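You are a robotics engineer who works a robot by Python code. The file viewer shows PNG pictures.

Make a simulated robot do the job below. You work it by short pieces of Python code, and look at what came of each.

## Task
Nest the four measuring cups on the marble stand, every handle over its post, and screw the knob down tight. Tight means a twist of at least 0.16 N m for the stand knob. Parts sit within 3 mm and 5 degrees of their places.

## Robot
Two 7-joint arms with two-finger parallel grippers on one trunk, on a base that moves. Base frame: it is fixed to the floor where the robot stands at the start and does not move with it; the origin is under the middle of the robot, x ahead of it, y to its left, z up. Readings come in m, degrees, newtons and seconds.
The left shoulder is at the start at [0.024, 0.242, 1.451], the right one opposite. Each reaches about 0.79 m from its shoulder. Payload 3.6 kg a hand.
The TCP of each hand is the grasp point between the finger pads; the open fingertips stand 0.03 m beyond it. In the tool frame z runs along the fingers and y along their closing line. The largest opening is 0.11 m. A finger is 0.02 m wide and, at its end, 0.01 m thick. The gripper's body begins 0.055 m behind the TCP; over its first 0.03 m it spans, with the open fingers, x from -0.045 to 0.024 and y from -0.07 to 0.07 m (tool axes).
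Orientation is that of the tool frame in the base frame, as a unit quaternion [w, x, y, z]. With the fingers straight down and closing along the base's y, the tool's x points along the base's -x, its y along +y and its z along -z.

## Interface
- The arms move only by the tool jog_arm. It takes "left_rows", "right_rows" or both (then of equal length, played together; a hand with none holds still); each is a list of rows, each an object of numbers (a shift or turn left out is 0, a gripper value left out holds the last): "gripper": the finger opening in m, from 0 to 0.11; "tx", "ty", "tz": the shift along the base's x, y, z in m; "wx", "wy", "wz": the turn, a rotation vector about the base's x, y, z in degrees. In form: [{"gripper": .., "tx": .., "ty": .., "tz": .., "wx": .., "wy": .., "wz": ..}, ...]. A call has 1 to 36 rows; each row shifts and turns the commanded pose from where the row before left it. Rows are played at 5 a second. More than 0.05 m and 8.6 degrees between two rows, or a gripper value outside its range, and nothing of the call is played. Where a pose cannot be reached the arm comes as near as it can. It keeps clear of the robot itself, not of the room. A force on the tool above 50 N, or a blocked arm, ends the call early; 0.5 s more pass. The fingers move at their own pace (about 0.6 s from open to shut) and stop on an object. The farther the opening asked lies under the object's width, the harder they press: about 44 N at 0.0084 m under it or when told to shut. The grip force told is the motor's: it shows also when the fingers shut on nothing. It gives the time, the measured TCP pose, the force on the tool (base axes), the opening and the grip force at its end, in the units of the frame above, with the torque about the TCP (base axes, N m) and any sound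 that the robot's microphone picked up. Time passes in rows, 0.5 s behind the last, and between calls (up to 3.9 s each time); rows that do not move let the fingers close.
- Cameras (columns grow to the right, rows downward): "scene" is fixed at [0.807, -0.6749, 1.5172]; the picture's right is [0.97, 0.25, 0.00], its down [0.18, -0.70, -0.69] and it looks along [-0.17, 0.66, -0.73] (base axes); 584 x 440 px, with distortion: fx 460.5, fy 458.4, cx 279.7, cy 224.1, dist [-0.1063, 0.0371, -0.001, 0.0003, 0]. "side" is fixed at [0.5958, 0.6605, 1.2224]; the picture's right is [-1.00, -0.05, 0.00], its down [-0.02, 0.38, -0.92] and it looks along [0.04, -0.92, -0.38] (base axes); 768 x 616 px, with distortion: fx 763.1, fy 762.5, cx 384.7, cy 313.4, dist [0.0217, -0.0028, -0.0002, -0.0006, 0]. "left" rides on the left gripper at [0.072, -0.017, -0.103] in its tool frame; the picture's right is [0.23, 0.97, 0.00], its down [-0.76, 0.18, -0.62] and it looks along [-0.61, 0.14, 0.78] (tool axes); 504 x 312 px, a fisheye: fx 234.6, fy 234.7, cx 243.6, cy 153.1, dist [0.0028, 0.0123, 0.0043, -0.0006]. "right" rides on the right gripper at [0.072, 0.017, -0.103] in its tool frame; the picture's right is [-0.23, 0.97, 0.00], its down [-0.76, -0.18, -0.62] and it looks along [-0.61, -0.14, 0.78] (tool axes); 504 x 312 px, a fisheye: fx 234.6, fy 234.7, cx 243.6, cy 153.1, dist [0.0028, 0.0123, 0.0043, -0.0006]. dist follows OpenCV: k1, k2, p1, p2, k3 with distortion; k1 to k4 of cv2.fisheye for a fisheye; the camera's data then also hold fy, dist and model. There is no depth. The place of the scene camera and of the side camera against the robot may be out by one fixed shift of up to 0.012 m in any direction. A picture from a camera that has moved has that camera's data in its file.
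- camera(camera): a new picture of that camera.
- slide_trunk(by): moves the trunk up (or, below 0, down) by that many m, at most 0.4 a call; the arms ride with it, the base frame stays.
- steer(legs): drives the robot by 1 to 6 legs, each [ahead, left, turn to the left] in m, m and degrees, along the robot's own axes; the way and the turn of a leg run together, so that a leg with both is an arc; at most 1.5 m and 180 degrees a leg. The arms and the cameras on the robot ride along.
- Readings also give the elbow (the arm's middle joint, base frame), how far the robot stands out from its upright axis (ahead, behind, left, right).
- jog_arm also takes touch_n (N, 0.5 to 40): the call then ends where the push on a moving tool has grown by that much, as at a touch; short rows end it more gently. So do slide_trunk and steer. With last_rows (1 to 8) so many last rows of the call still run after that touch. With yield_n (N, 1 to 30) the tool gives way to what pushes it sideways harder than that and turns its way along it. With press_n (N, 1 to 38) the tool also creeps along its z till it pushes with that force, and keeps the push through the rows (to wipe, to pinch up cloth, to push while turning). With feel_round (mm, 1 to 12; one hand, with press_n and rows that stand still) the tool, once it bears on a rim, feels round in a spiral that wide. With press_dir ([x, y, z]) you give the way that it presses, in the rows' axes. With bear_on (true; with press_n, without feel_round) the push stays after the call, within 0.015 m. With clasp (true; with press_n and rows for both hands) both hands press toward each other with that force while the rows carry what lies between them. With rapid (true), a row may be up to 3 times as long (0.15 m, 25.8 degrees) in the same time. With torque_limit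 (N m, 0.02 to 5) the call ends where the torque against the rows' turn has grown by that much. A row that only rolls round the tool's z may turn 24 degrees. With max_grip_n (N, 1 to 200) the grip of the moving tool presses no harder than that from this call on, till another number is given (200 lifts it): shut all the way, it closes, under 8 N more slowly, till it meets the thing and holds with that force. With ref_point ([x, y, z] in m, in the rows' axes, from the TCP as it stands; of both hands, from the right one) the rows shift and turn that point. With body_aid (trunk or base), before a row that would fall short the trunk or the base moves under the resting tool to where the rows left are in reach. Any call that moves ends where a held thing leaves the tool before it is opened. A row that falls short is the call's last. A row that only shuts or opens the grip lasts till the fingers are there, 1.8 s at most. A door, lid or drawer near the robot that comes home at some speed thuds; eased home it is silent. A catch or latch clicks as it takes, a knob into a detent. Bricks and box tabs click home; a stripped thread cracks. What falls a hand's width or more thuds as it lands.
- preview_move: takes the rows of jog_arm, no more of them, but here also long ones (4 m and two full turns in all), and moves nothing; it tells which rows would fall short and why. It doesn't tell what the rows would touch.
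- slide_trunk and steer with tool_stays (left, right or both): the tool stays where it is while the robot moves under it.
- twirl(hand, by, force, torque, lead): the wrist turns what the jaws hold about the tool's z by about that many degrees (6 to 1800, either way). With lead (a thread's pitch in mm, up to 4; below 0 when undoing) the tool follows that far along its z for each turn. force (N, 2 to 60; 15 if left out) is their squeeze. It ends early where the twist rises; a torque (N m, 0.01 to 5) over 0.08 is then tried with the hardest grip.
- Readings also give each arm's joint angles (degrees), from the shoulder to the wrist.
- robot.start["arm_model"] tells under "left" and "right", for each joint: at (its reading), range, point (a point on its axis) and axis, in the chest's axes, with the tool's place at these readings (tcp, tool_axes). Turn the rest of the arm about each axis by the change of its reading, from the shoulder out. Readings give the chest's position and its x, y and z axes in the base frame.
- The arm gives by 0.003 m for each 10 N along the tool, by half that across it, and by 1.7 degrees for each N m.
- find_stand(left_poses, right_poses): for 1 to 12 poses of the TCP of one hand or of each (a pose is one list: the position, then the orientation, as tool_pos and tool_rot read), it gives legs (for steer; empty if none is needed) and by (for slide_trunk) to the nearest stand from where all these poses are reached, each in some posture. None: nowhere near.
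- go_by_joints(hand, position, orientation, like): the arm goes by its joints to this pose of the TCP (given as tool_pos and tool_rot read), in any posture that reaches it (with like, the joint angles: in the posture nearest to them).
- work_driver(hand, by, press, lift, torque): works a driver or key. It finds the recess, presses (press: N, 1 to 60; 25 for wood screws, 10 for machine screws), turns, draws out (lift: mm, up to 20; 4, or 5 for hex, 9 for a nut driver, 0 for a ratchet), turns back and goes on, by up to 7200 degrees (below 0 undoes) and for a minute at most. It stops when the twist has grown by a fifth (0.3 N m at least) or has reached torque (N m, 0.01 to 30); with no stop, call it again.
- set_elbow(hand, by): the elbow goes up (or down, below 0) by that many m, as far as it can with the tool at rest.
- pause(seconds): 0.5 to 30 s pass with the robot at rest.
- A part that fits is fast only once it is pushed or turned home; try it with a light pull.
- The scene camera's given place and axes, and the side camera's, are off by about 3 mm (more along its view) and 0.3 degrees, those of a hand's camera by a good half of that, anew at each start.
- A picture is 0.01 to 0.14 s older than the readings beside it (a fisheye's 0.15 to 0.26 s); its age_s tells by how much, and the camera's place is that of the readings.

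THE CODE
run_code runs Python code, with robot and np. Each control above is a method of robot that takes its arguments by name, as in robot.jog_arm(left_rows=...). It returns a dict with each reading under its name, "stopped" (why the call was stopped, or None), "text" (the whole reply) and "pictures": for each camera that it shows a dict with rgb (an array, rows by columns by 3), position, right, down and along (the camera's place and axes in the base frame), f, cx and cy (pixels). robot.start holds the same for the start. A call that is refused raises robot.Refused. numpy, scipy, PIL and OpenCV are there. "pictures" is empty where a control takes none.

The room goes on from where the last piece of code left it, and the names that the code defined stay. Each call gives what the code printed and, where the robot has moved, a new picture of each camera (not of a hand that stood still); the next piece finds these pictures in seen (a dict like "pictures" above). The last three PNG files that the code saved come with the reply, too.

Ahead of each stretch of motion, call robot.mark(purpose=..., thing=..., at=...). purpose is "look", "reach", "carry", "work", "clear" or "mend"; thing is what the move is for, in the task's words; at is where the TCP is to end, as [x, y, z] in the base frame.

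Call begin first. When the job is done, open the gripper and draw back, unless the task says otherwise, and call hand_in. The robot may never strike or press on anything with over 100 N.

Request:
begin()

```text
The code runs in /workdir/runs/start0.
clock: 0.0
left_tool_pos: [0.3959, 0.1088, 1.0695]
left_tool_rot: [0.001, 0.001, 1.0, 0.0]
left_ft_force: [0.0, -0.4, 0.3]
left_wrist_torque: [0.03, 0.01, 0.01]
left_opening: 0.1102
left_finger_force: 0.1
left_joint angles: [17.1, -6.6, -17.9, 98.0, 65.5, -155.5, 85.1]
left_elbow: [0.137, 0.1936, 1.1625]
right_tool_pos: [0.379, -0.1625, 1.0742]
right_tool_rot: [0.0, 0.0, 1.0, -0.001]
right_ft_force: [0.1, 0.3, -0.4]
right_wrist_torque: [-0.02, -0.02, 0.02]
right_opening: 0.1101
right_finger_force: 0.1
right_joint angles: [68.4, 39.0, -96.9, 106.3, -139.7, 90.0, -135.2]
right_elbow: [0.2622, -0.4164, 1.3456]
trunk travel left (down, up): [-0.564, 0.199]
robot x, y, heading: [-0.0024, 0.0009, 0.1]
stands out: [0.445, 0.27, 0.301, 0.481]
chest position: [0.0052, 0.0008, 1.4501]
chest axes: [[0.9999, 0.0, -0.0126], [0.0, 1.0, 0.0001], [0.0126, -0.0001, 0.9999]]
at 0 s; pictures: scene, right, left, side
```

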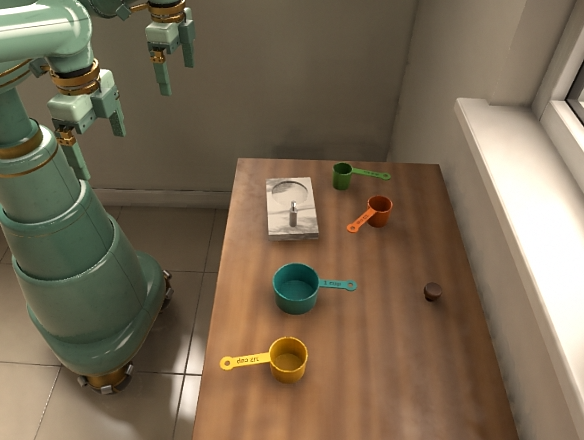

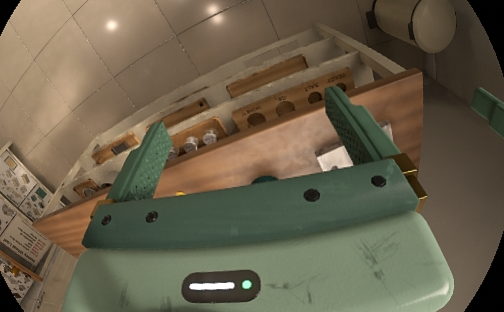

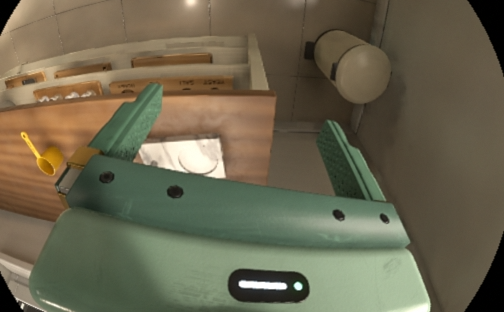

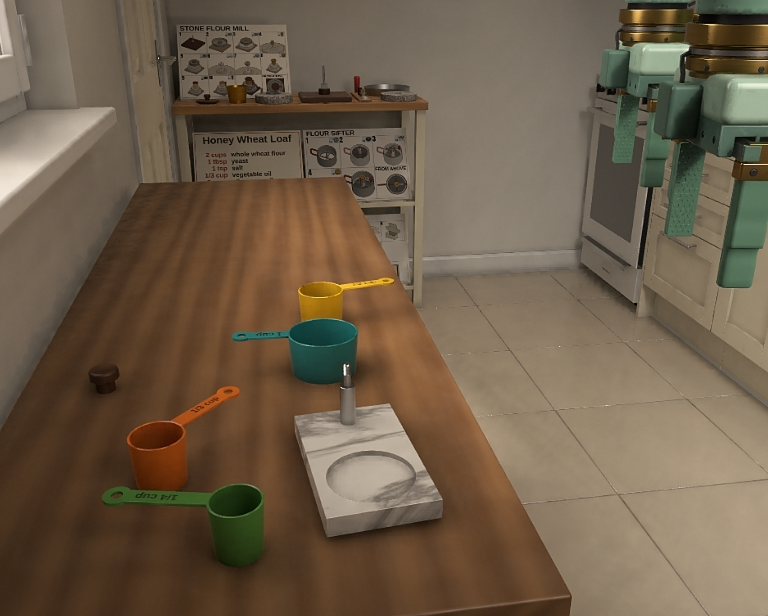

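```python
import cv2, json
from PIL import Image
P0=robot.start['pictures']
for k,p in P0.items():
    print(k,{a:(b if a!='rgb' else b.shape) for a,b in p.items()})
print({k:v for k,v in robot.start.items() if k not in('pictures','text')})
def crop(p,x0,y0,x1,y1,s,name,grid=0):
    im=p['rgb'] if isinstance(p,dict) else p
    c=cv2.resize(np.ascontiguousarray(im[y0:y1,x0:x1]).astype(np.uint8),None,fx=s,fy=s,interpolation=cv2.INTER_CUBIC)
    if grid:
        for x in range((x0//grid+1)*grid,x1,grid):
            X=int((x-x0+.5)*s); cv2.line(c,(X,0),(X,8),(255,255,0),1); cv2.putText(c,str(x),(X-12,20),0,0.4,(255,255,0),1)
        for y in range((y0//grid+1)*grid,y1,grid):
            Y=int((y-y0+.5)*s); cv2.line(c,(0,Y),(8,Y),(255,255,0),1); cv2.putText(c,str(y),(10,Y+4),0,0.4,(255,255,0),1)
    Image.fromarray(c).save(name)
    return c
crop(P0['scene'],205,150,455,400,5,'a.png',10)
crop(P0['side'],70,260,460,580,3,'b.png',20)
```

```text
scene {'position': array([ 0.807 , -0.6749,  1.5172]), 'right': array([0.9675, 0.2527, 0.    ]), 'down': array([ 0.1838, -0.7037, -0.6863]), 'along': array([-0.1734,  0.664 , -0.7273]), 'f': 460.5, 'cx': 279.7, 'cy': 224.1, 'fy': 458.4, 'dist': array([-0.1063,  0.0371, -0.001 ,  0.0003,  0.    ]), 'model': 'radial', 'age_s': 0.013, 'rgb': (440, 584, 3)}
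right {'position': array([ 0.3033, -0.1465,  1.1773]), 'right': array([ 2.278e-01,  9.738e-01, -6.000e-04]), 'down': array([ 0.7621, -0.178 ,  0.6226]), 'along': array([ 0.6061, -0.1423, -0.7826]), 'f': 234.6, 'cx': 243.6, 'cy': 153.1, 'fy': 234.7, 'dist': array([ 0.0028,  0.0123,  0.0043, -0.0006]), 'model': 'fisheye', 'age_s': 0.217, 'rgb': (312, 504, 3)}
left {'position': array([0.3249, 0.0941, 1.1729]), 'right': array([-2.256e-01,  9.742e-01,  2.000e-04]), 'down': array([0.7625, 0.1764, 0.6224]), 'along': array([ 0.6064,  0.1405, -0.7827]), 'f': 234.6, 'cx': 243.6, 'cy': 153.1, 'fy': 234.7, 'dist': array([ 0.0028,  0.0123,  0.0043, -0.0006]), 'model': 'fisheye', 'age_s': 0.179, 'rgb': (312, 504, 3)}
side {'position': array([0.5958, 0.6605, 1.2224]), 'right': array([-0.9989, -0.0476,  0.    ]), 'down': array([-0.0182,  0.3817, -0.9241]), 'along': array([ 0.044 , -0.9231, -0.3821]), 'f': 763.1, 'cx': 384.7, 'cy': 313.4, 'fy': 762.5, 'dist': array([ 0.0217, -0.0028, -0.0002, -0.0006,  0.    ]), 'model': 'radial', 'age_s': 0.026, 'rgb': (616, 768, 3)}
{'stopped': None, 'clock': 0.0, 'left_tool_pos': [0.3959, 0.1088, 1.0695], 'left_tool_rot': [0.001, 0.001, 1.0, 0.0], 'left_ft_force': [0.0, -0.4, 0.3], 'left_wrist_torque': [0.03, 0.01, 0.01], 'left_opening': 0.1102, 'left_finger_force': 0.1, 'left_joint angles': [17.1, -6.6, -17.9, 98.0, 65.5, -155.5, 85.1], 'left_elbow': [0.137, 0.1936, 1.1625], 'right_tool_pos': [0.379, -0.1625, 1.0742], 'right_tool_rot': [0.0, 0.0, 1.0, -0.001], 'right_ft_force': [0.1, 0.3, -0.4], 'right_wrist_torque': [-0.02, -0.02, 0.02], 'right_opening': 0.1101, 'right_finger_force': 0.1, 'right_joint angles': [68.4, 39.0, -96.9, 106.3, -139.7, 90.0, -135.2], 'right_elbow': [0.2622, -0.4164, 1.3456], 'trunk travel left (down, up)': [-0.564, 0.199],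 'robot x, y, heading': [-0.0024, 0.0009, 0.1], 'stands out': [0.445, 0.27, 0.301, 0.481], 'chest position': [0.0052, 0.0008, 1.4501], 'chest axes': [[0.9999, 0.0, -0.0126], [0.0, 1.0, 0.0001], [0.0126, -0.0001, 0.9999]], 'arm_model': {'left': {'at': [17.12, -6.55, -17.93, 97.98, 65.47, -155.52, 85.12], 'range': [[-66.0, 170.0], [-23.0, 147.0], [-147.0, 147.0], [2.0, 144.0], [-164.0, 164.0], [-164.0, 164.0], [-172.0, 172.0]], 'point': [[0.0195, 0.1738, 0.0002], [0.0195, 0.2418, 0.0002], [0.0469, 0.2311, -0.0886], [0.137, 0.1973, -0.2868], [0.2274, 0.1663, -0.2721], [0.3938, 0.1101, -0.1854], [0.3945, 0.1101, -0.2404]], 'axis': [[0.0, -1.0, 0.0001], [0.9556, 0.0, 0.2948], [-0.2929, 0.1142, 0.9493], [-0.3262, -0.9452, 0.0131], [-0.8494, 0.2871, -0.4428], [-0.8689, -0.0737, 0.4895], [-0.0124, 0.0001, 0.9999]], 'slides': [False, False, False, False, False, False, False], 'tcp': [0.3961, 0.1101, -0.3754], 'tool_axes': [[-0.9999, -0.0001, -0.0124], [-0.0001, 1.0, -0.0001], [0.0124, -0.0001, -0.9999]]}, 'right': {'at': [68.36, 38.99, -96.86, 106.3, -139.74, 89.95, -135.19], 'range': [[-66.0, 170.0], [-23.0, 147.0], [-147.0, 147.0], [2.0, 144.0], [-164.0, 164.0], [-164.0, 164.0], [-172.0, 172.0]], 'point': [[0.0195, -0.1736, 0.0003], [0.0195, -0.2416, 0.0003], [0.0871, -0.3005, -0.0265], [0.2606, -0.4154, -0.099], [0.314, -0.3422, -0.1326], [0.3751, -0.1625, -0.181], [0.3758, -0.1625, -0.236]], 'axis': [[0.0, -1.0, 0.0001], [-0.3685, -0.0001, -0.9296], [0.7226, -0.6292, -0.2863], [0.4357, 0.0929, 0.8953], [0.3123, 0.9173, -0.2472], [-0.6041, 0.6141, -0.5079], [0.0124, -0.0003, -0.9999]], 'slides': [False, False, False, False, False, False, False], 'tcp': [0.3775, -0.1626, -0.371], 'tool_axes': [[-0.9999, -0.0001, -0.0124], [-0.0001, 1.0, -0.0003], [0.0124, -0.0003, -0.9999]]}}}
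at 0 s; pictures: a.png, b.png
```

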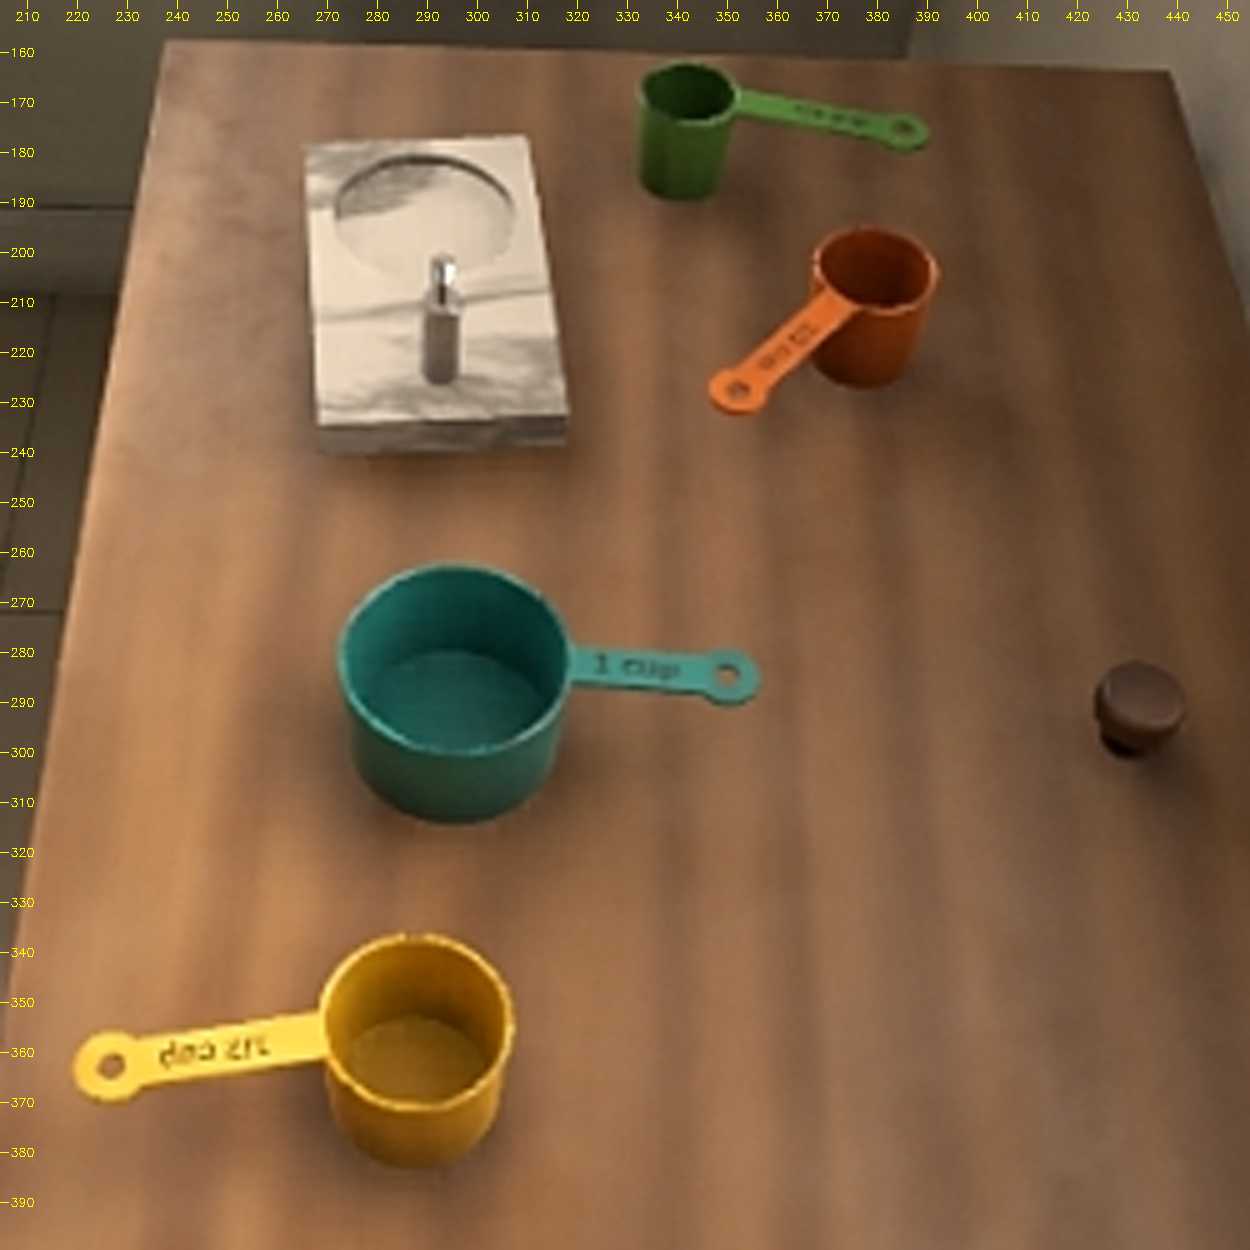

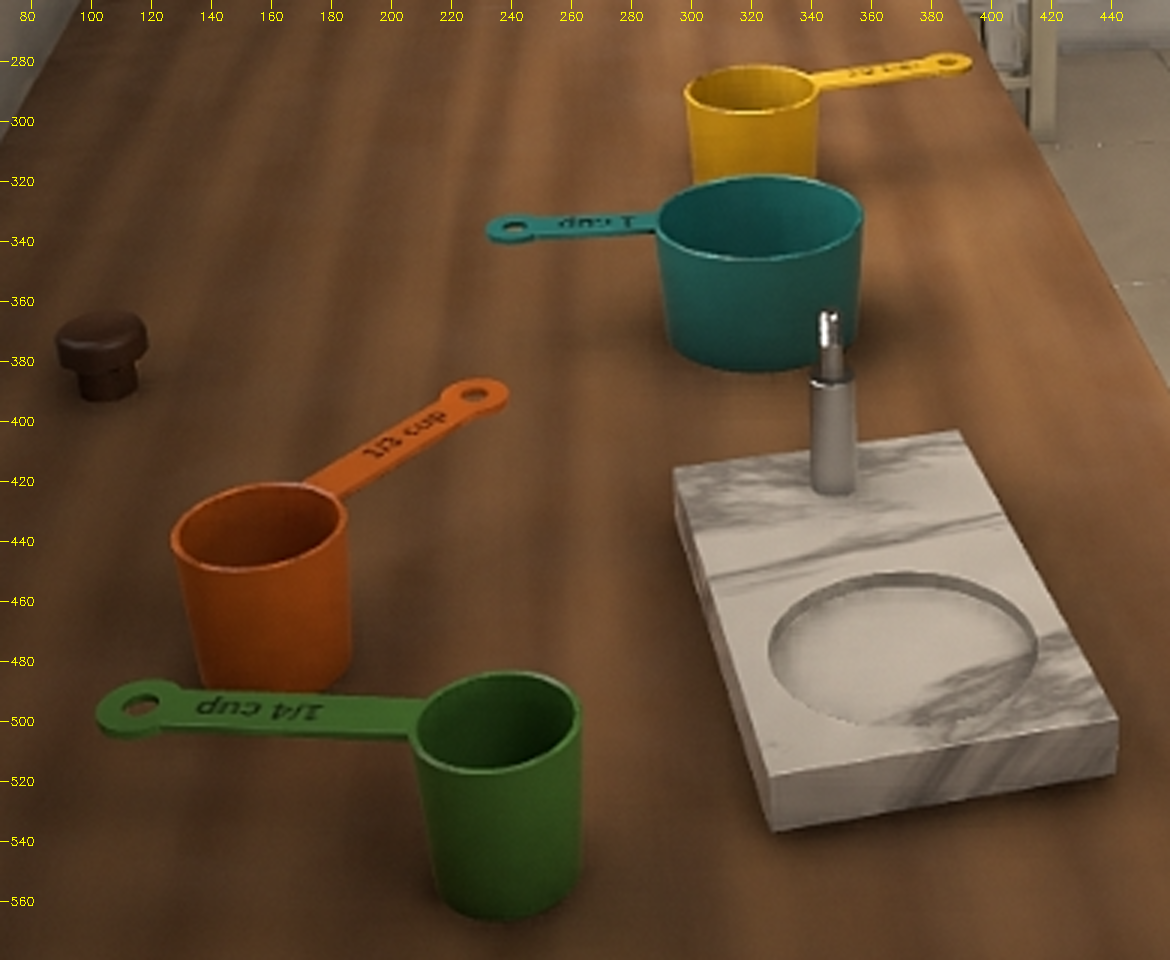

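```python
def avgpic(name,n=6):
    ps=[robot.camera(camera=name)['pictures'][name] for _ in range(n)]
    p=dict(ps[-1]); p['rgb']=np.clip(np.mean([q['rgb'].astype(float) for q in ps],0)+.5,0,255).astype(np.uint8); return p
S0={k:avgpic(k) for k in ['scene','side','left','right']}
def Kof(p): return np.array([[p['f'],0,p['cx']],[0,p.get('fy',p['f']),p['cy']],[0,0,1.]])
def Rof(p): return np.array([p['right'],p['down'],p['along']],float)
def proj(p,X):
    X=np.atleast_2d(np.array(X,float)); c=(X-p['position'])@Rof(p).T
    d=p['dist']
    if p['model']=='fisheye':
        r=np.hypot(c[:,0],c[:,1]); th=np.arctan2(r,c[:,2])
        td=th*(1+d[0]*th**2+d[1]*th**4+d[2]*th**6+d[3]*th**8)
        x=c[:,0]/np.maximum(r,1e-12)*td; y=c[:,1]/np.maximum(r,1e-12)*td
    else:
        a=c[:,0]/c[:,2]; b=c[:,1]/c[:,2]; r2=a*a+b*b; k=1+d[0]*r2+d[1]*r2**2+d[4]*r2**3
        x=a*k+2*d[2]*a*b+d[3]*(r2+2*a*a); y=b*k+d[2]*(r2+2*b*b)+2*d[3]*a*b
    return np.stack([x*p['f']+p['cx'],y*p['fy']+p['cy']],1)
def ray(p,uv):
    uv=np.array(uv,float).reshape(-1,1,2)
    if p['model']=='fisheye': n=cv2.fisheye.undistortPoints(uv,Kof(p),np.array(p['dist'],float))
    else: n=cv2.undistortPointsIter(uv,Kof(p),np.array(p['dist'],float),None,None,(3,50,1e-10))
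    n=n.reshape(-1,2); d=np.c_[n,np.ones(len(n))]@Rof(p); d/=np.linalg.norm(d,axis=1)[:,None]
    return d if len(d)>1 else d[0]
def onz(p,uv,z):
    d=ray(p,uv); o=np.array(p['position']); 
    return o+d*((z-o[2])/d[...,2])[...,None]
def tri(obs):
    A=np.zeros((3,3));b=np.zeros(3)
    for p,uv in obs:
        d=ray(p,uv);M=np.eye(3)-np.outer(d,d);A+=M;b+=M@p['position']
    X=np.linalg.solve(A,b)
    return X,[np.round(proj(p,X)[0]-uv,2) for p,uv in obs]
np.set_printoptions(precision=4,suppress=True,linewidth=160)
crop(S0['scene'],255,165,330,250,14,'a.png',5)
crop(S0['side'],285,350,455,545,6,'b.png',10)
crop(S0['left'],0,80,290,240,5,'c.png',10)
```

```text
at 0 s; pictures: a.png, b.png, c.png
```

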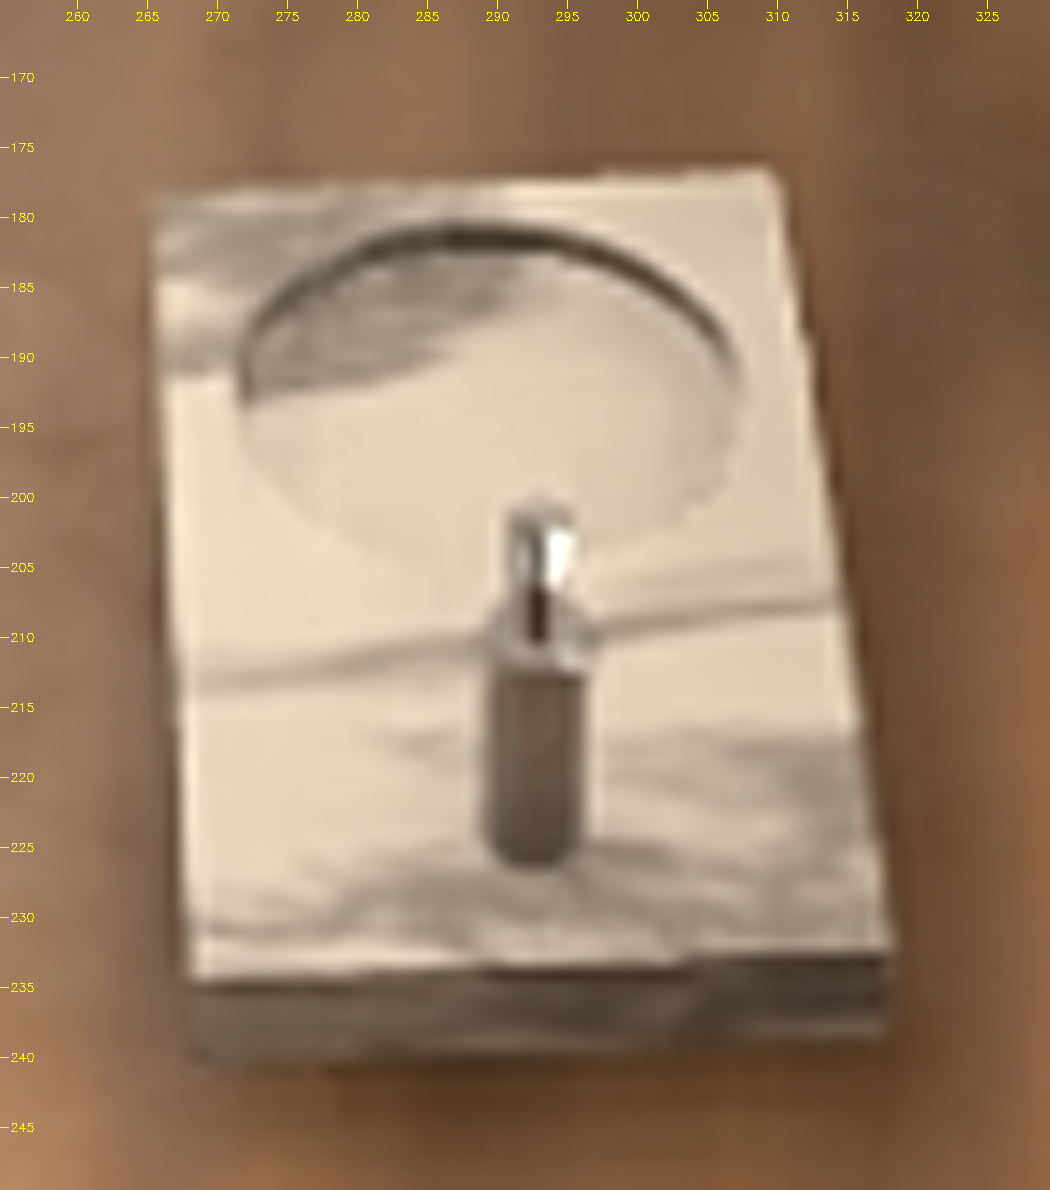

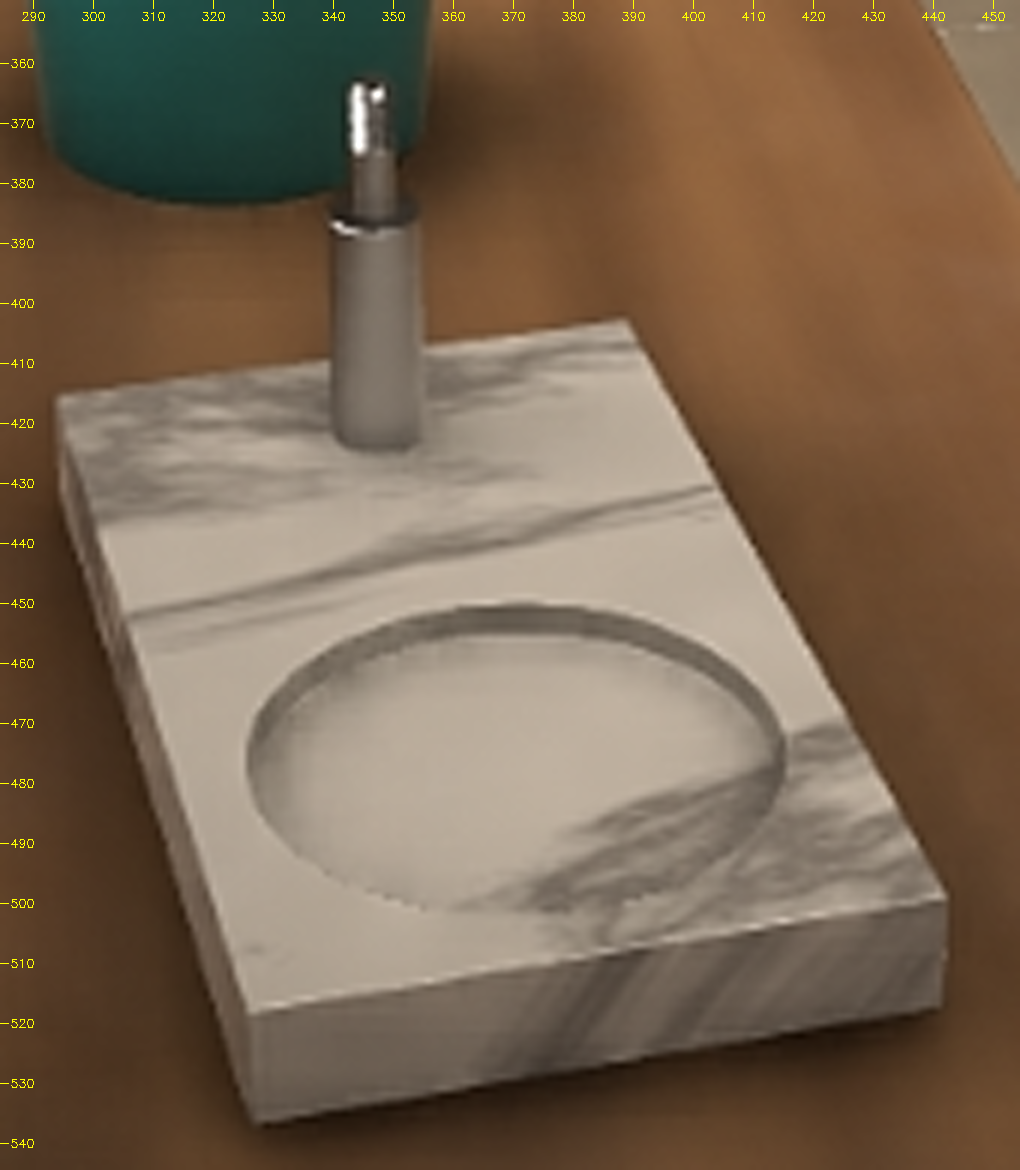

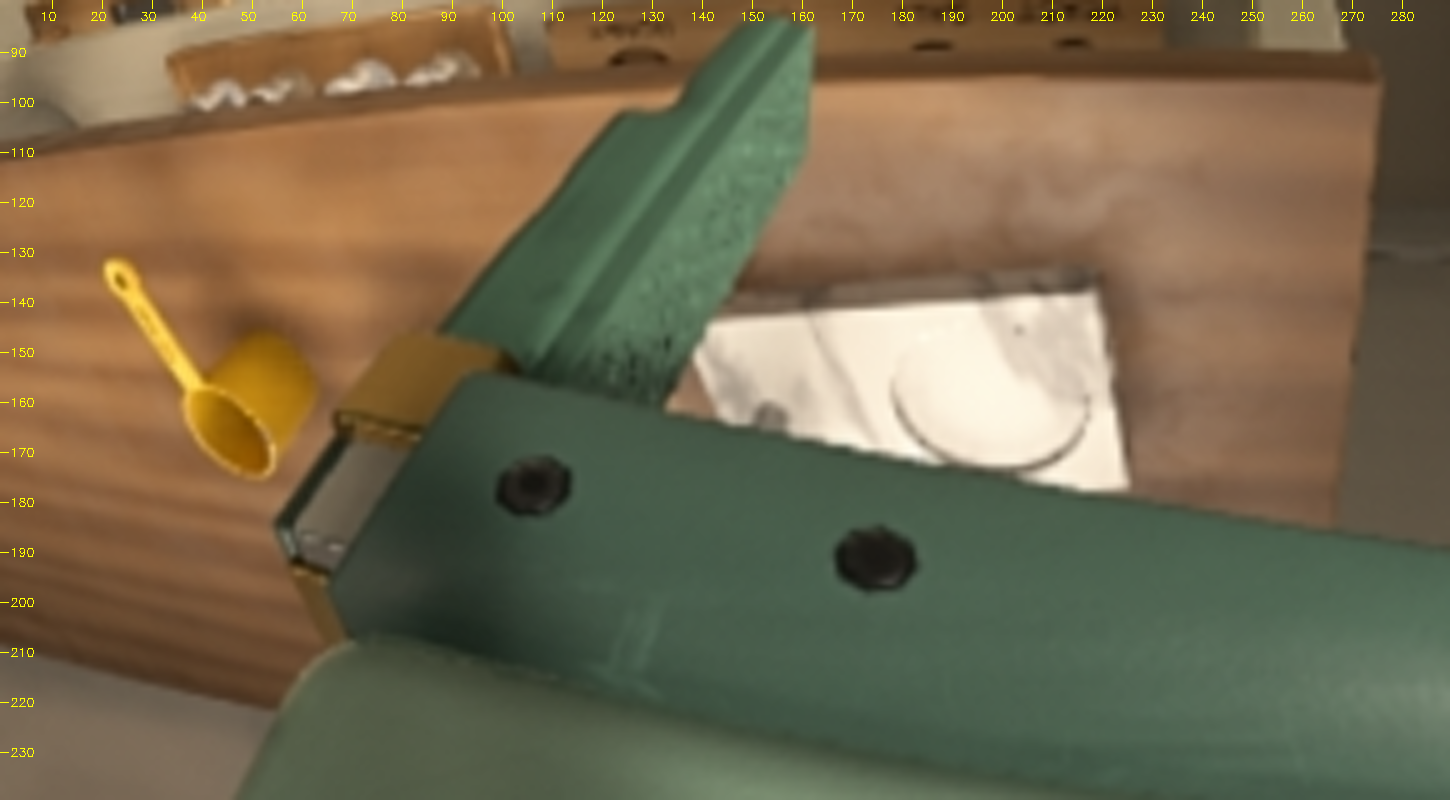

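```python
sc,sd=S0['scene'],S0['side']
def c2(X,Y,x0,y0,s): return np.array([x0+X/s-.5,y0+Y/s-.5])
a=lambda X,Y:c2(X,Y,205,150,5); b=lambda X,Y:c2(X,Y,70,260,3)
pts={'A':((265.4,178.8),(442.3,498.7)),'B':((309.9,176.5),(326.5,518.7)),'C':((318.3,232.4),(293.8,415.7)),'D':((268.1,234.6),(389.2,402.7)),
'post':((293.1,201.1),(346,364.2)),'shoulder':((292.9,209.9),(346.7,385.6)),
'teal_h':(a(728,675),b(514,227)),'yel_h':(a(111,1066),b(948,62)),'or_h':(a(738,389),b(475,394)),'gr_h':(a(904,129),b(141,706)),
'teal_c':(a(456,660),b(760,217)),'yel_c':(a(417,1022),b(752,89)),'or_c':(a(874,269),b(259,527)),'gr_c':(a(687,92),b(496,722)),'knob':(a(1141,695),b(102,328)),
'tableAB':((237.5,158),(571,597))}
for k,(u,v) in pts.items():
    print(k,*tri([(sc,np.array(u)),(sd,np.array(v))]))
print(proj(S0['left'],tri([(sc,np.array(pts['A'][0])),(sd,np.array(pts['A'][1]))])[0]),(219.1,137.3))
print(proj(S0['left'],tri([(sc,np.array(pts['yel_h'][0])),(sd,np.array(pts['yel_h'][1]))])[0]),c2(121,279,0,80,5))
crop(S0['side'],80,350,280,575,6,'a.png',10)
crop(S0['side'],225,270,405,390,7,'b.png',10)
crop(S0['right'],150,50,440,220,5,'c.png',10)
```

```text
A [0.5712 0.0988 0.8141] [array([0.23, 0.06]), array([ 0.57, -0.17])]
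B [0.6696 0.1323 0.8148] [array([0.3 , 0.03]), array([ 0.79, -0.12])]
C [ 0.7238 -0.0366  0.8153] [array([0.56, 0.03]), array([ 1.08, -0.08])]
D [ 0.6249 -0.0691  0.8155] [array([0.36, 0.08]), array([ 0.66, -0.16])]
post [ 0.6665 -0.0269  0.8819] [array([0.55, 0.08]), array([ 1.06, -0.16])]
shoulder [ 0.6664 -0.0272  0.8575] [array([0.44, 0.06]), array([ 0.85, -0.14])]
teal_h [ 0.8081 -0.1737  0.8451] [array([ 0.88, -0.02]), array([1.29, 0.05])]
yel_h [ 0.6432 -0.3747  0.846 ] [array([0.5 , 0.12]), array([ 0.52, -0.14])]
or_h [ 0.7903 -0.0329  0.8451] [array([ 0.71, -0.03]), array([1.36, 0.05])]
gr_h [0.8393 0.1472 0.844 ] [array([ 0.59, -0.12]), array([1.64, 0.19])]
teal_c [ 0.7114 -0.1911  0.844 ] [array([0.53, 0.06]), array([ 0.75, -0.09])]
yel_c [ 0.7327 -0.3348  0.8455] [array([0.63, 0.08]), array([ 0.7 , -0.09])]
or_c [0.8367 0.0534 0.8432] [array([ 1.07, -0.17]), array([2.46, 0.29])]
gr_c [0.7407 0.1486 0.8431] [array([ 0.81, -0.04]), array([ 2.27, -0.01])]
knob [ 0.9601 -0.1254  0.8198] [array([ 1.18, -0.25]), array([1.91, 0.42])]
tableAB [0.4724 0.1859 0.789 ] [array([0.12, 0.05]), array([ 0.37, -0.16])]
[[215.9826 134.3542]] (219.1, 137.3)
[[ 19.2394 134.6655]] [ 23.7 135.3]
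at 0 s; pictures: a.png, b.png, c.png
```

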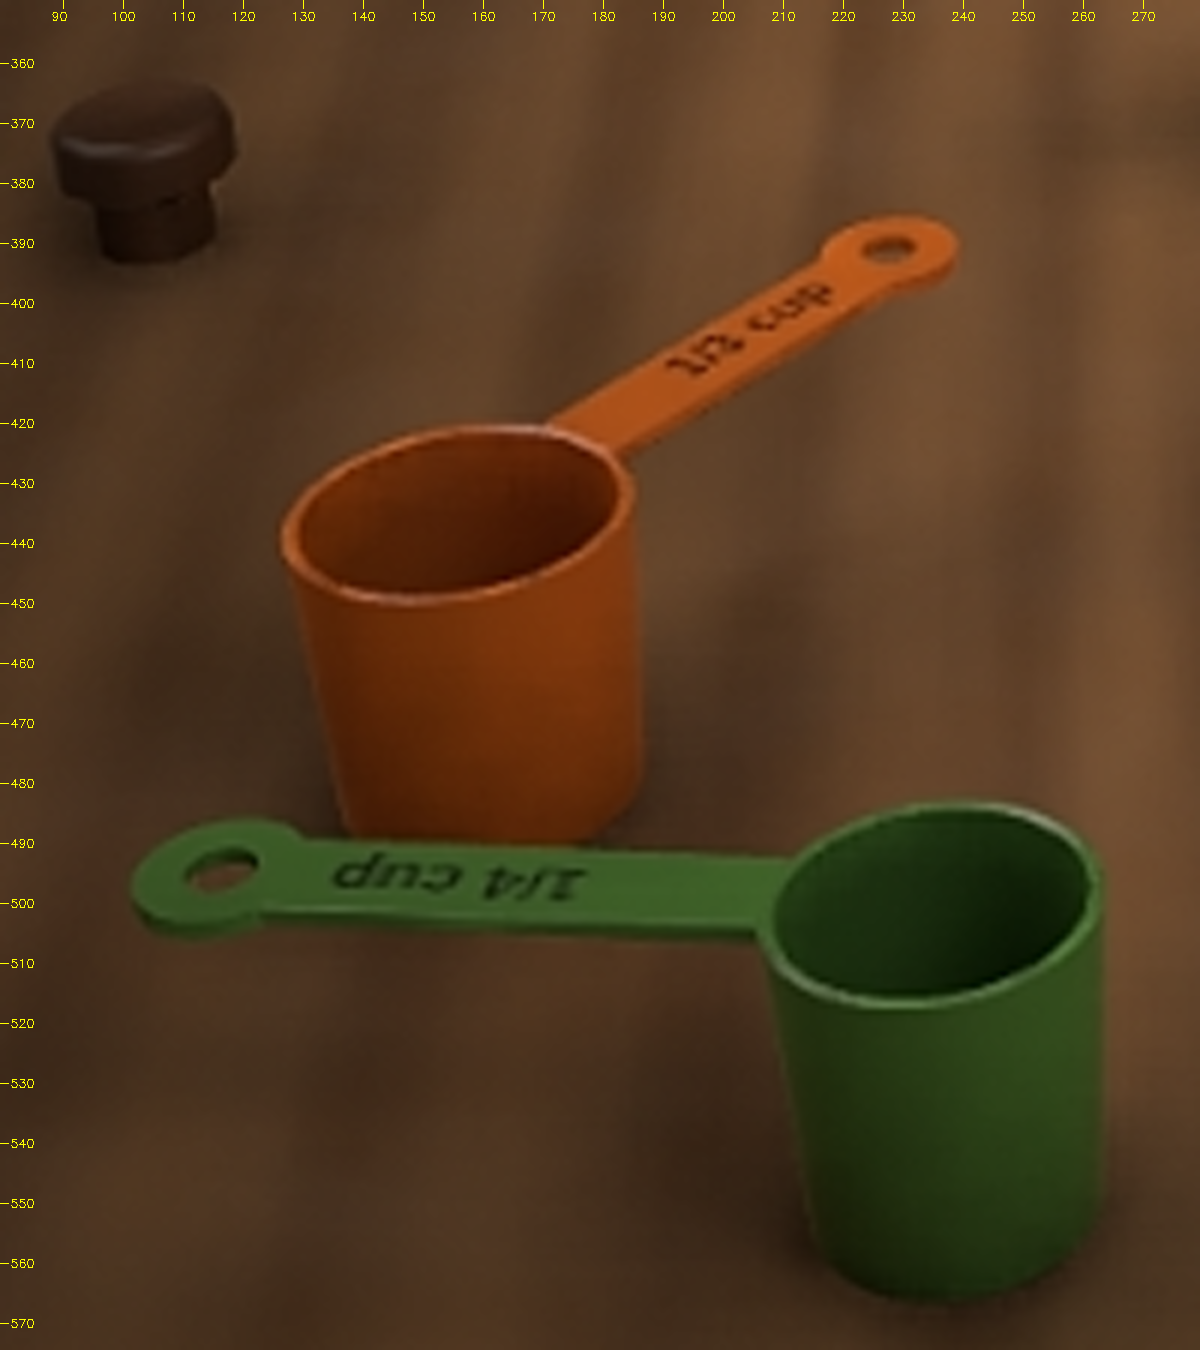

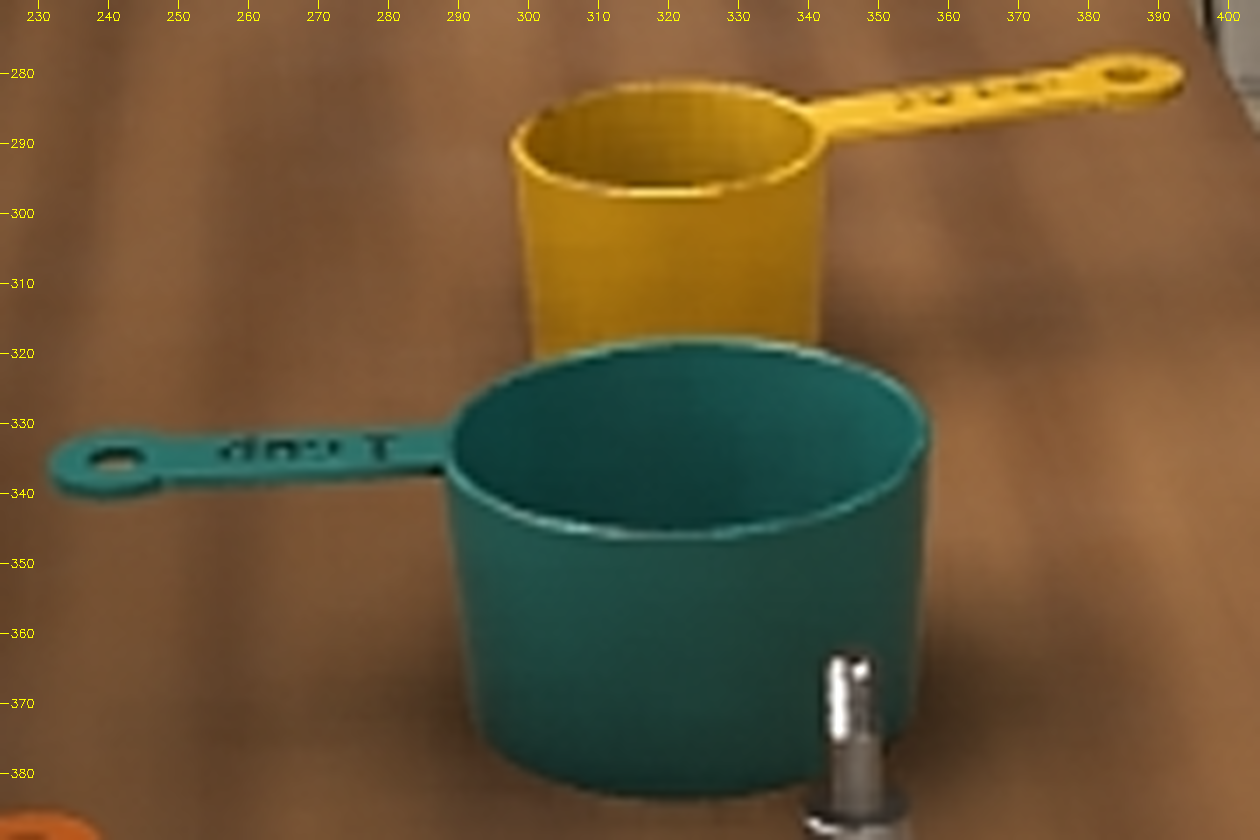

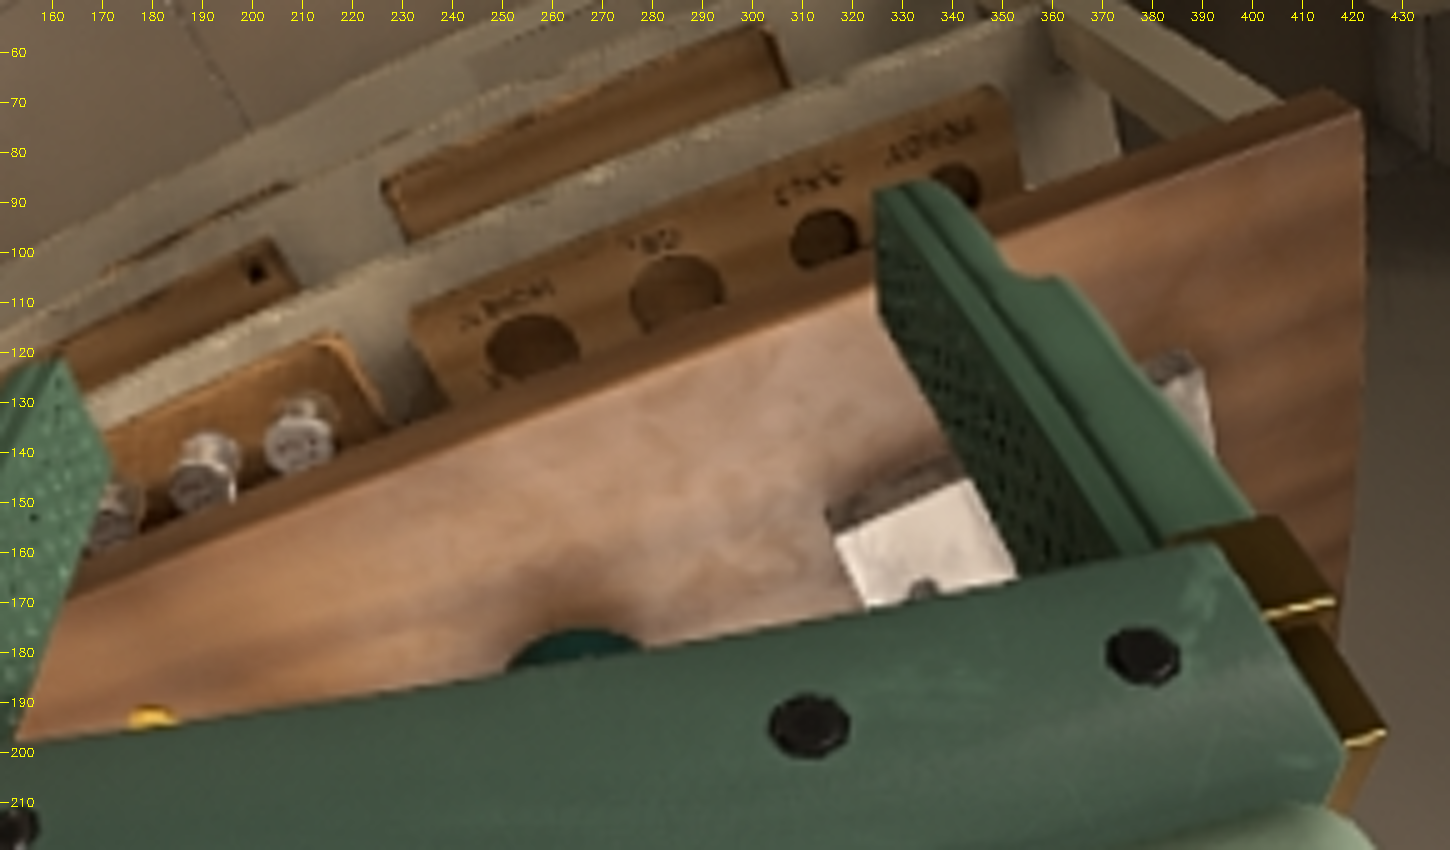

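```python
print('sill',tri([(sc,np.array([457,98.5])),(sd,np.array([115,108]))]))
for uv in [(237.5,158),(439,163.5),(192.5,439),(515,439)]: print('table',onz(sc,uv,0.793))
for uv in [(571,597),(345,178),(140,183),(0,430)]: print('table sd',onz(sd,uv,0.793))
crop(sc,400,60,584,440,3,'a.png',20); crop(sd,0,60,200,460,3,'b.png',20); crop(sd,590,0,768,300,4,'c.png',10)
from scipy.spatial.transform import Rotation as Rot
from scipy.optimize import least_squares
def Rdown(psi):
    c,s=np.cos(np.radians(psi)),np.sin(np.radians(psi))
    x=np.array([c,s,0]);z=np.array([0,0,-1.]);return np.stack([x,np.cross(z,x),z],1)
def quat(R):
    q=Rot.from_matrix(R).as_quat(); return [float(q[3]),float(q[0]),float(q[1]),float(q[2])]
def Rq(q): return Rot.from_quat([q[1],q[2],q[3],q[0]]).as_matrix()
def pose(p,psi): return [float(v) for v in p]+quat(Rdown(psi))
G={'teal':([0.772,-0.18,0.87],10),'yel':([0.685,-0.356,0.87],204),'or':([0.812,0.008,0.87],242),'gr':([0.793,0.148,0.87],0),'stand':([0.652,0.017,0.885],288),'standup':([0.652,0.017,0.97],288),'knob':([0.96,-0.125,0.835],180)}
for L,R_ in [([],list(G)),(['or','gr','stand','standup'],['teal','yel','stand','standup','knob']),(list(G),[])]:
    kw={}
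    if L: kw['left_poses']=[pose(*G[k]) for k in L]
    if R_: kw['right_poses']=[pose(*G[k]) for k in R_]
    try: print(robot.find_stand(**kw)['text'])
    except Exception as e: print(e)
```

```text
sill (array([ 0.893 , -0.0369,  1.1437]), [array([-14.91,   8.57]), array([-24.97, -16.64])])
table [0.4739 0.1813 0.793 ]
table [0.9681 0.2903 0.793 ]
table [ 0.62   -0.4863  0.793 ]
table [ 1.103  -0.3669  0.793 ]
table sd [0.4738 0.1904 0.793 ]
table sd [ 0.7909 -1.2849  0.793 ]
table sd [ 1.2961 -1.1996  0.793 ]
table sd [ 1.0407 -0.0307  0.793 ]
legs: [[0.225, 0.0, 0.0], [0.0, 0.0, 30.0]]
by: -0.5
legs: [[0.225, -0.15, 0.0], [0.0, 0.0, 15.0]]
by: -0.5
legs: [[0.3, -0.375, 0.0]]
by: -0.5
at 0 s; pictures: scene, side, a.png, b.png, c.png
```

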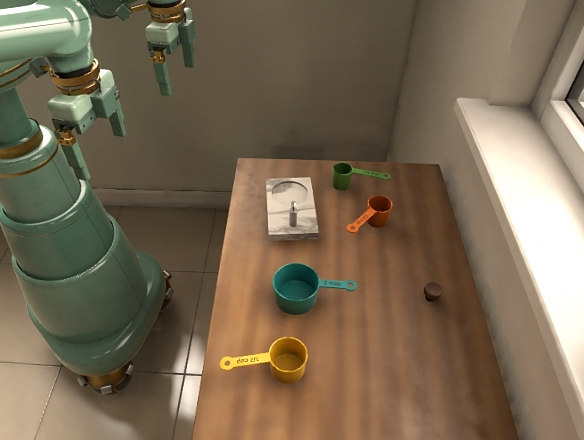

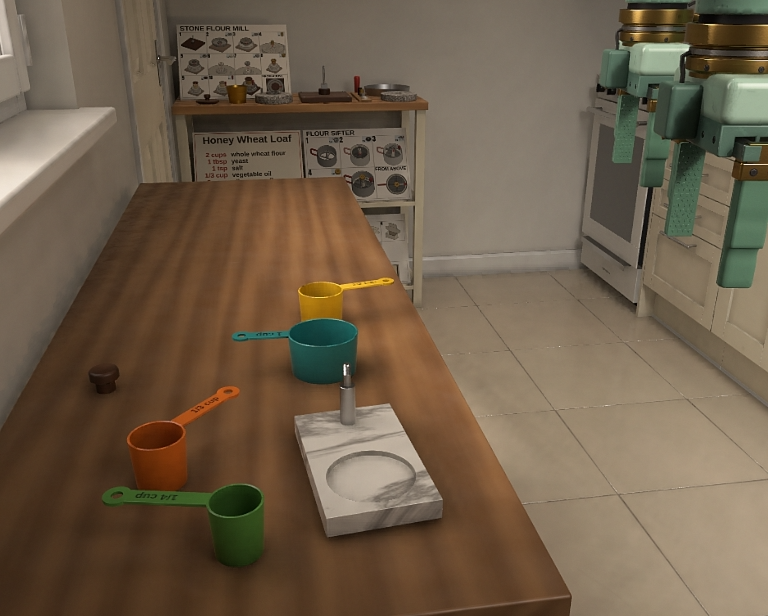

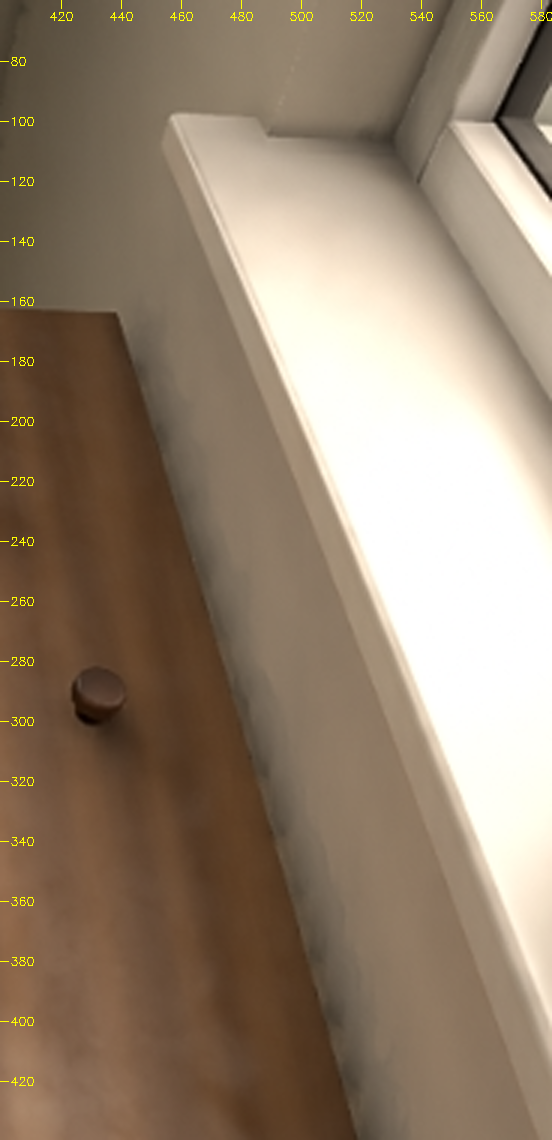

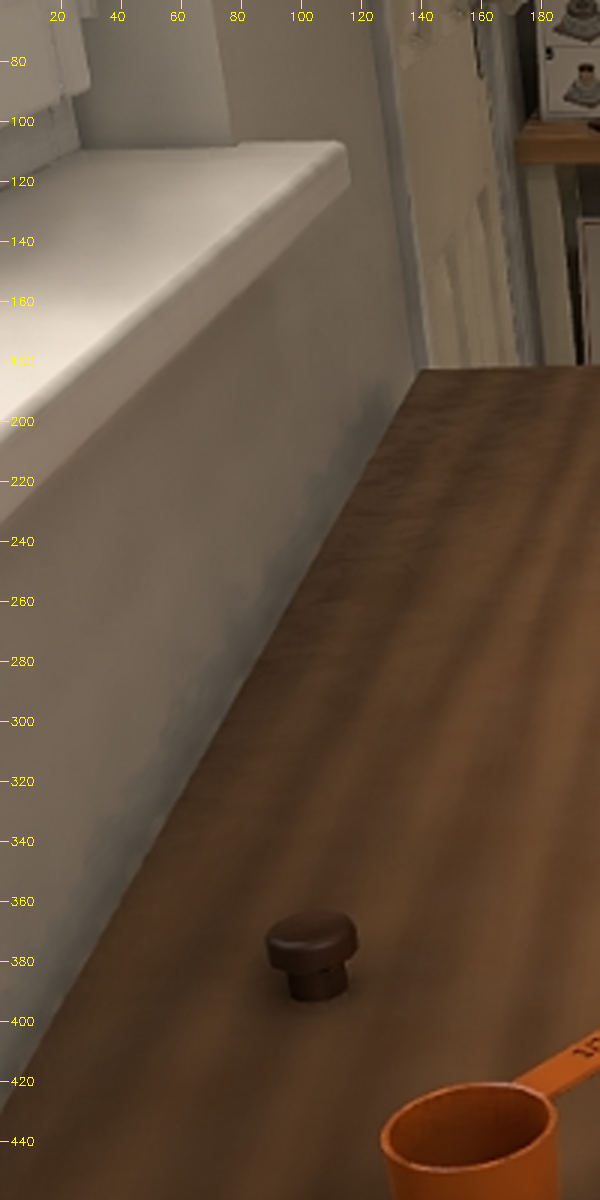

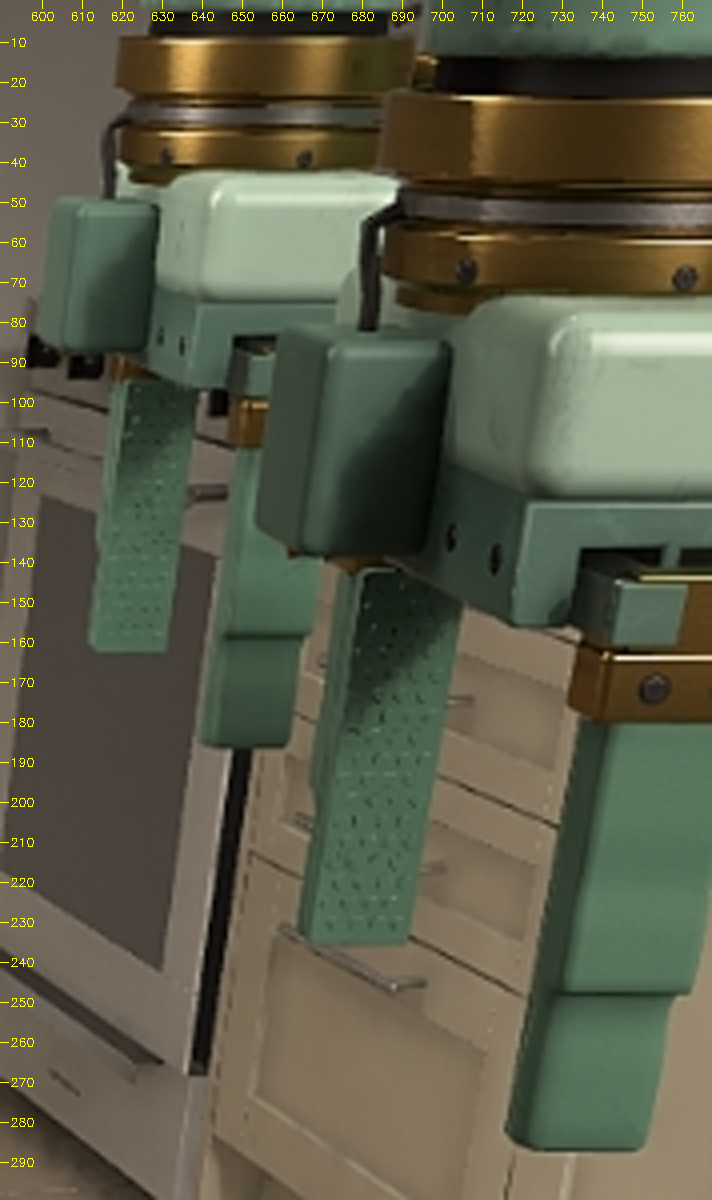

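```python
n1=np.cross(ray(sc,(458,99)),ray(sc,(583,396))); n2=np.cross(ray(sd,(115,109)),ray(sd,(0,207)))
for y in [0.2,0,-0.125,-0.4]:
    X=np.linalg.solve(np.array([n1,n2,[0,1,0]]),[n1@sc['position'],n2@sd['position'],y]); print('sill',X)
def overlay(p,curves,x0,y0,x1,y1,s,name,grid=0):
    c=crop(p,x0,y0,x1,y1,s,name,grid)
    for i,X in enumerate(curves):
        col=(255,0,0)
        if isinstance(X,tuple): X,col=X
        uv=(proj(p,X)-[x0,y0]+.5)*s
        if len(uv)==1: cv2.drawMarker(c,tuple(int(round(v)) for v in uv[0]),col,cv2.MARKER_CROSS,10,1)
        else: cv2.polylines(c,[np.round((uv-.5)*16).astype(np.int32)],False,col,1,cv2.LINE_AA,4)
    Image.fromarray(c).save(name); return c
def fingers(st,h):
    p=np.array(st[h+'_tool_pos']);R=Rq(st[h+'_tool_rot']);o=st[h+'_opening']/2
    out=[]
    for s in(1,-1):
        out.append(np.array([[-.01,s*o,-.03],[-.01,s*o,.03],[.01,s*o,.03],[.01,s*o,-.03]])@R.T+p)
        out.append(np.array([[-.01,s*o,.03],[-.01,s*(o+.01),.03],[.01,s*(o+.01),.03],[.01,s*o,.03]])@R.T+p)
    return out
st=robot.start
F=fingers(st,'left')+fingers(st,'right')
overlay(sd,F,600,90,768,300,6,'a.png',10); overlay(sc,F,40,0,210,190,6,'b.png',10)
c1=overlay(S0['right'],fingers(st,'right'),100,70,400,200,4,'c.png',20);c2_=overlay(S0['left'],fingers(st,'left'),100,70,400,200,4,'c.png',20)
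Image.fromarray(np.vstack([c1,c2_])).save('c.png')
```

```text
sill [0.9473 0.2    1.0346]
sill [0.9942 0.     1.032 ]
sill [ 1.0235 -0.125   1.0303]
sill [ 1.0879 -0.4     1.0267]
at 0 s; pictures: a.png, b.png, c.png
```

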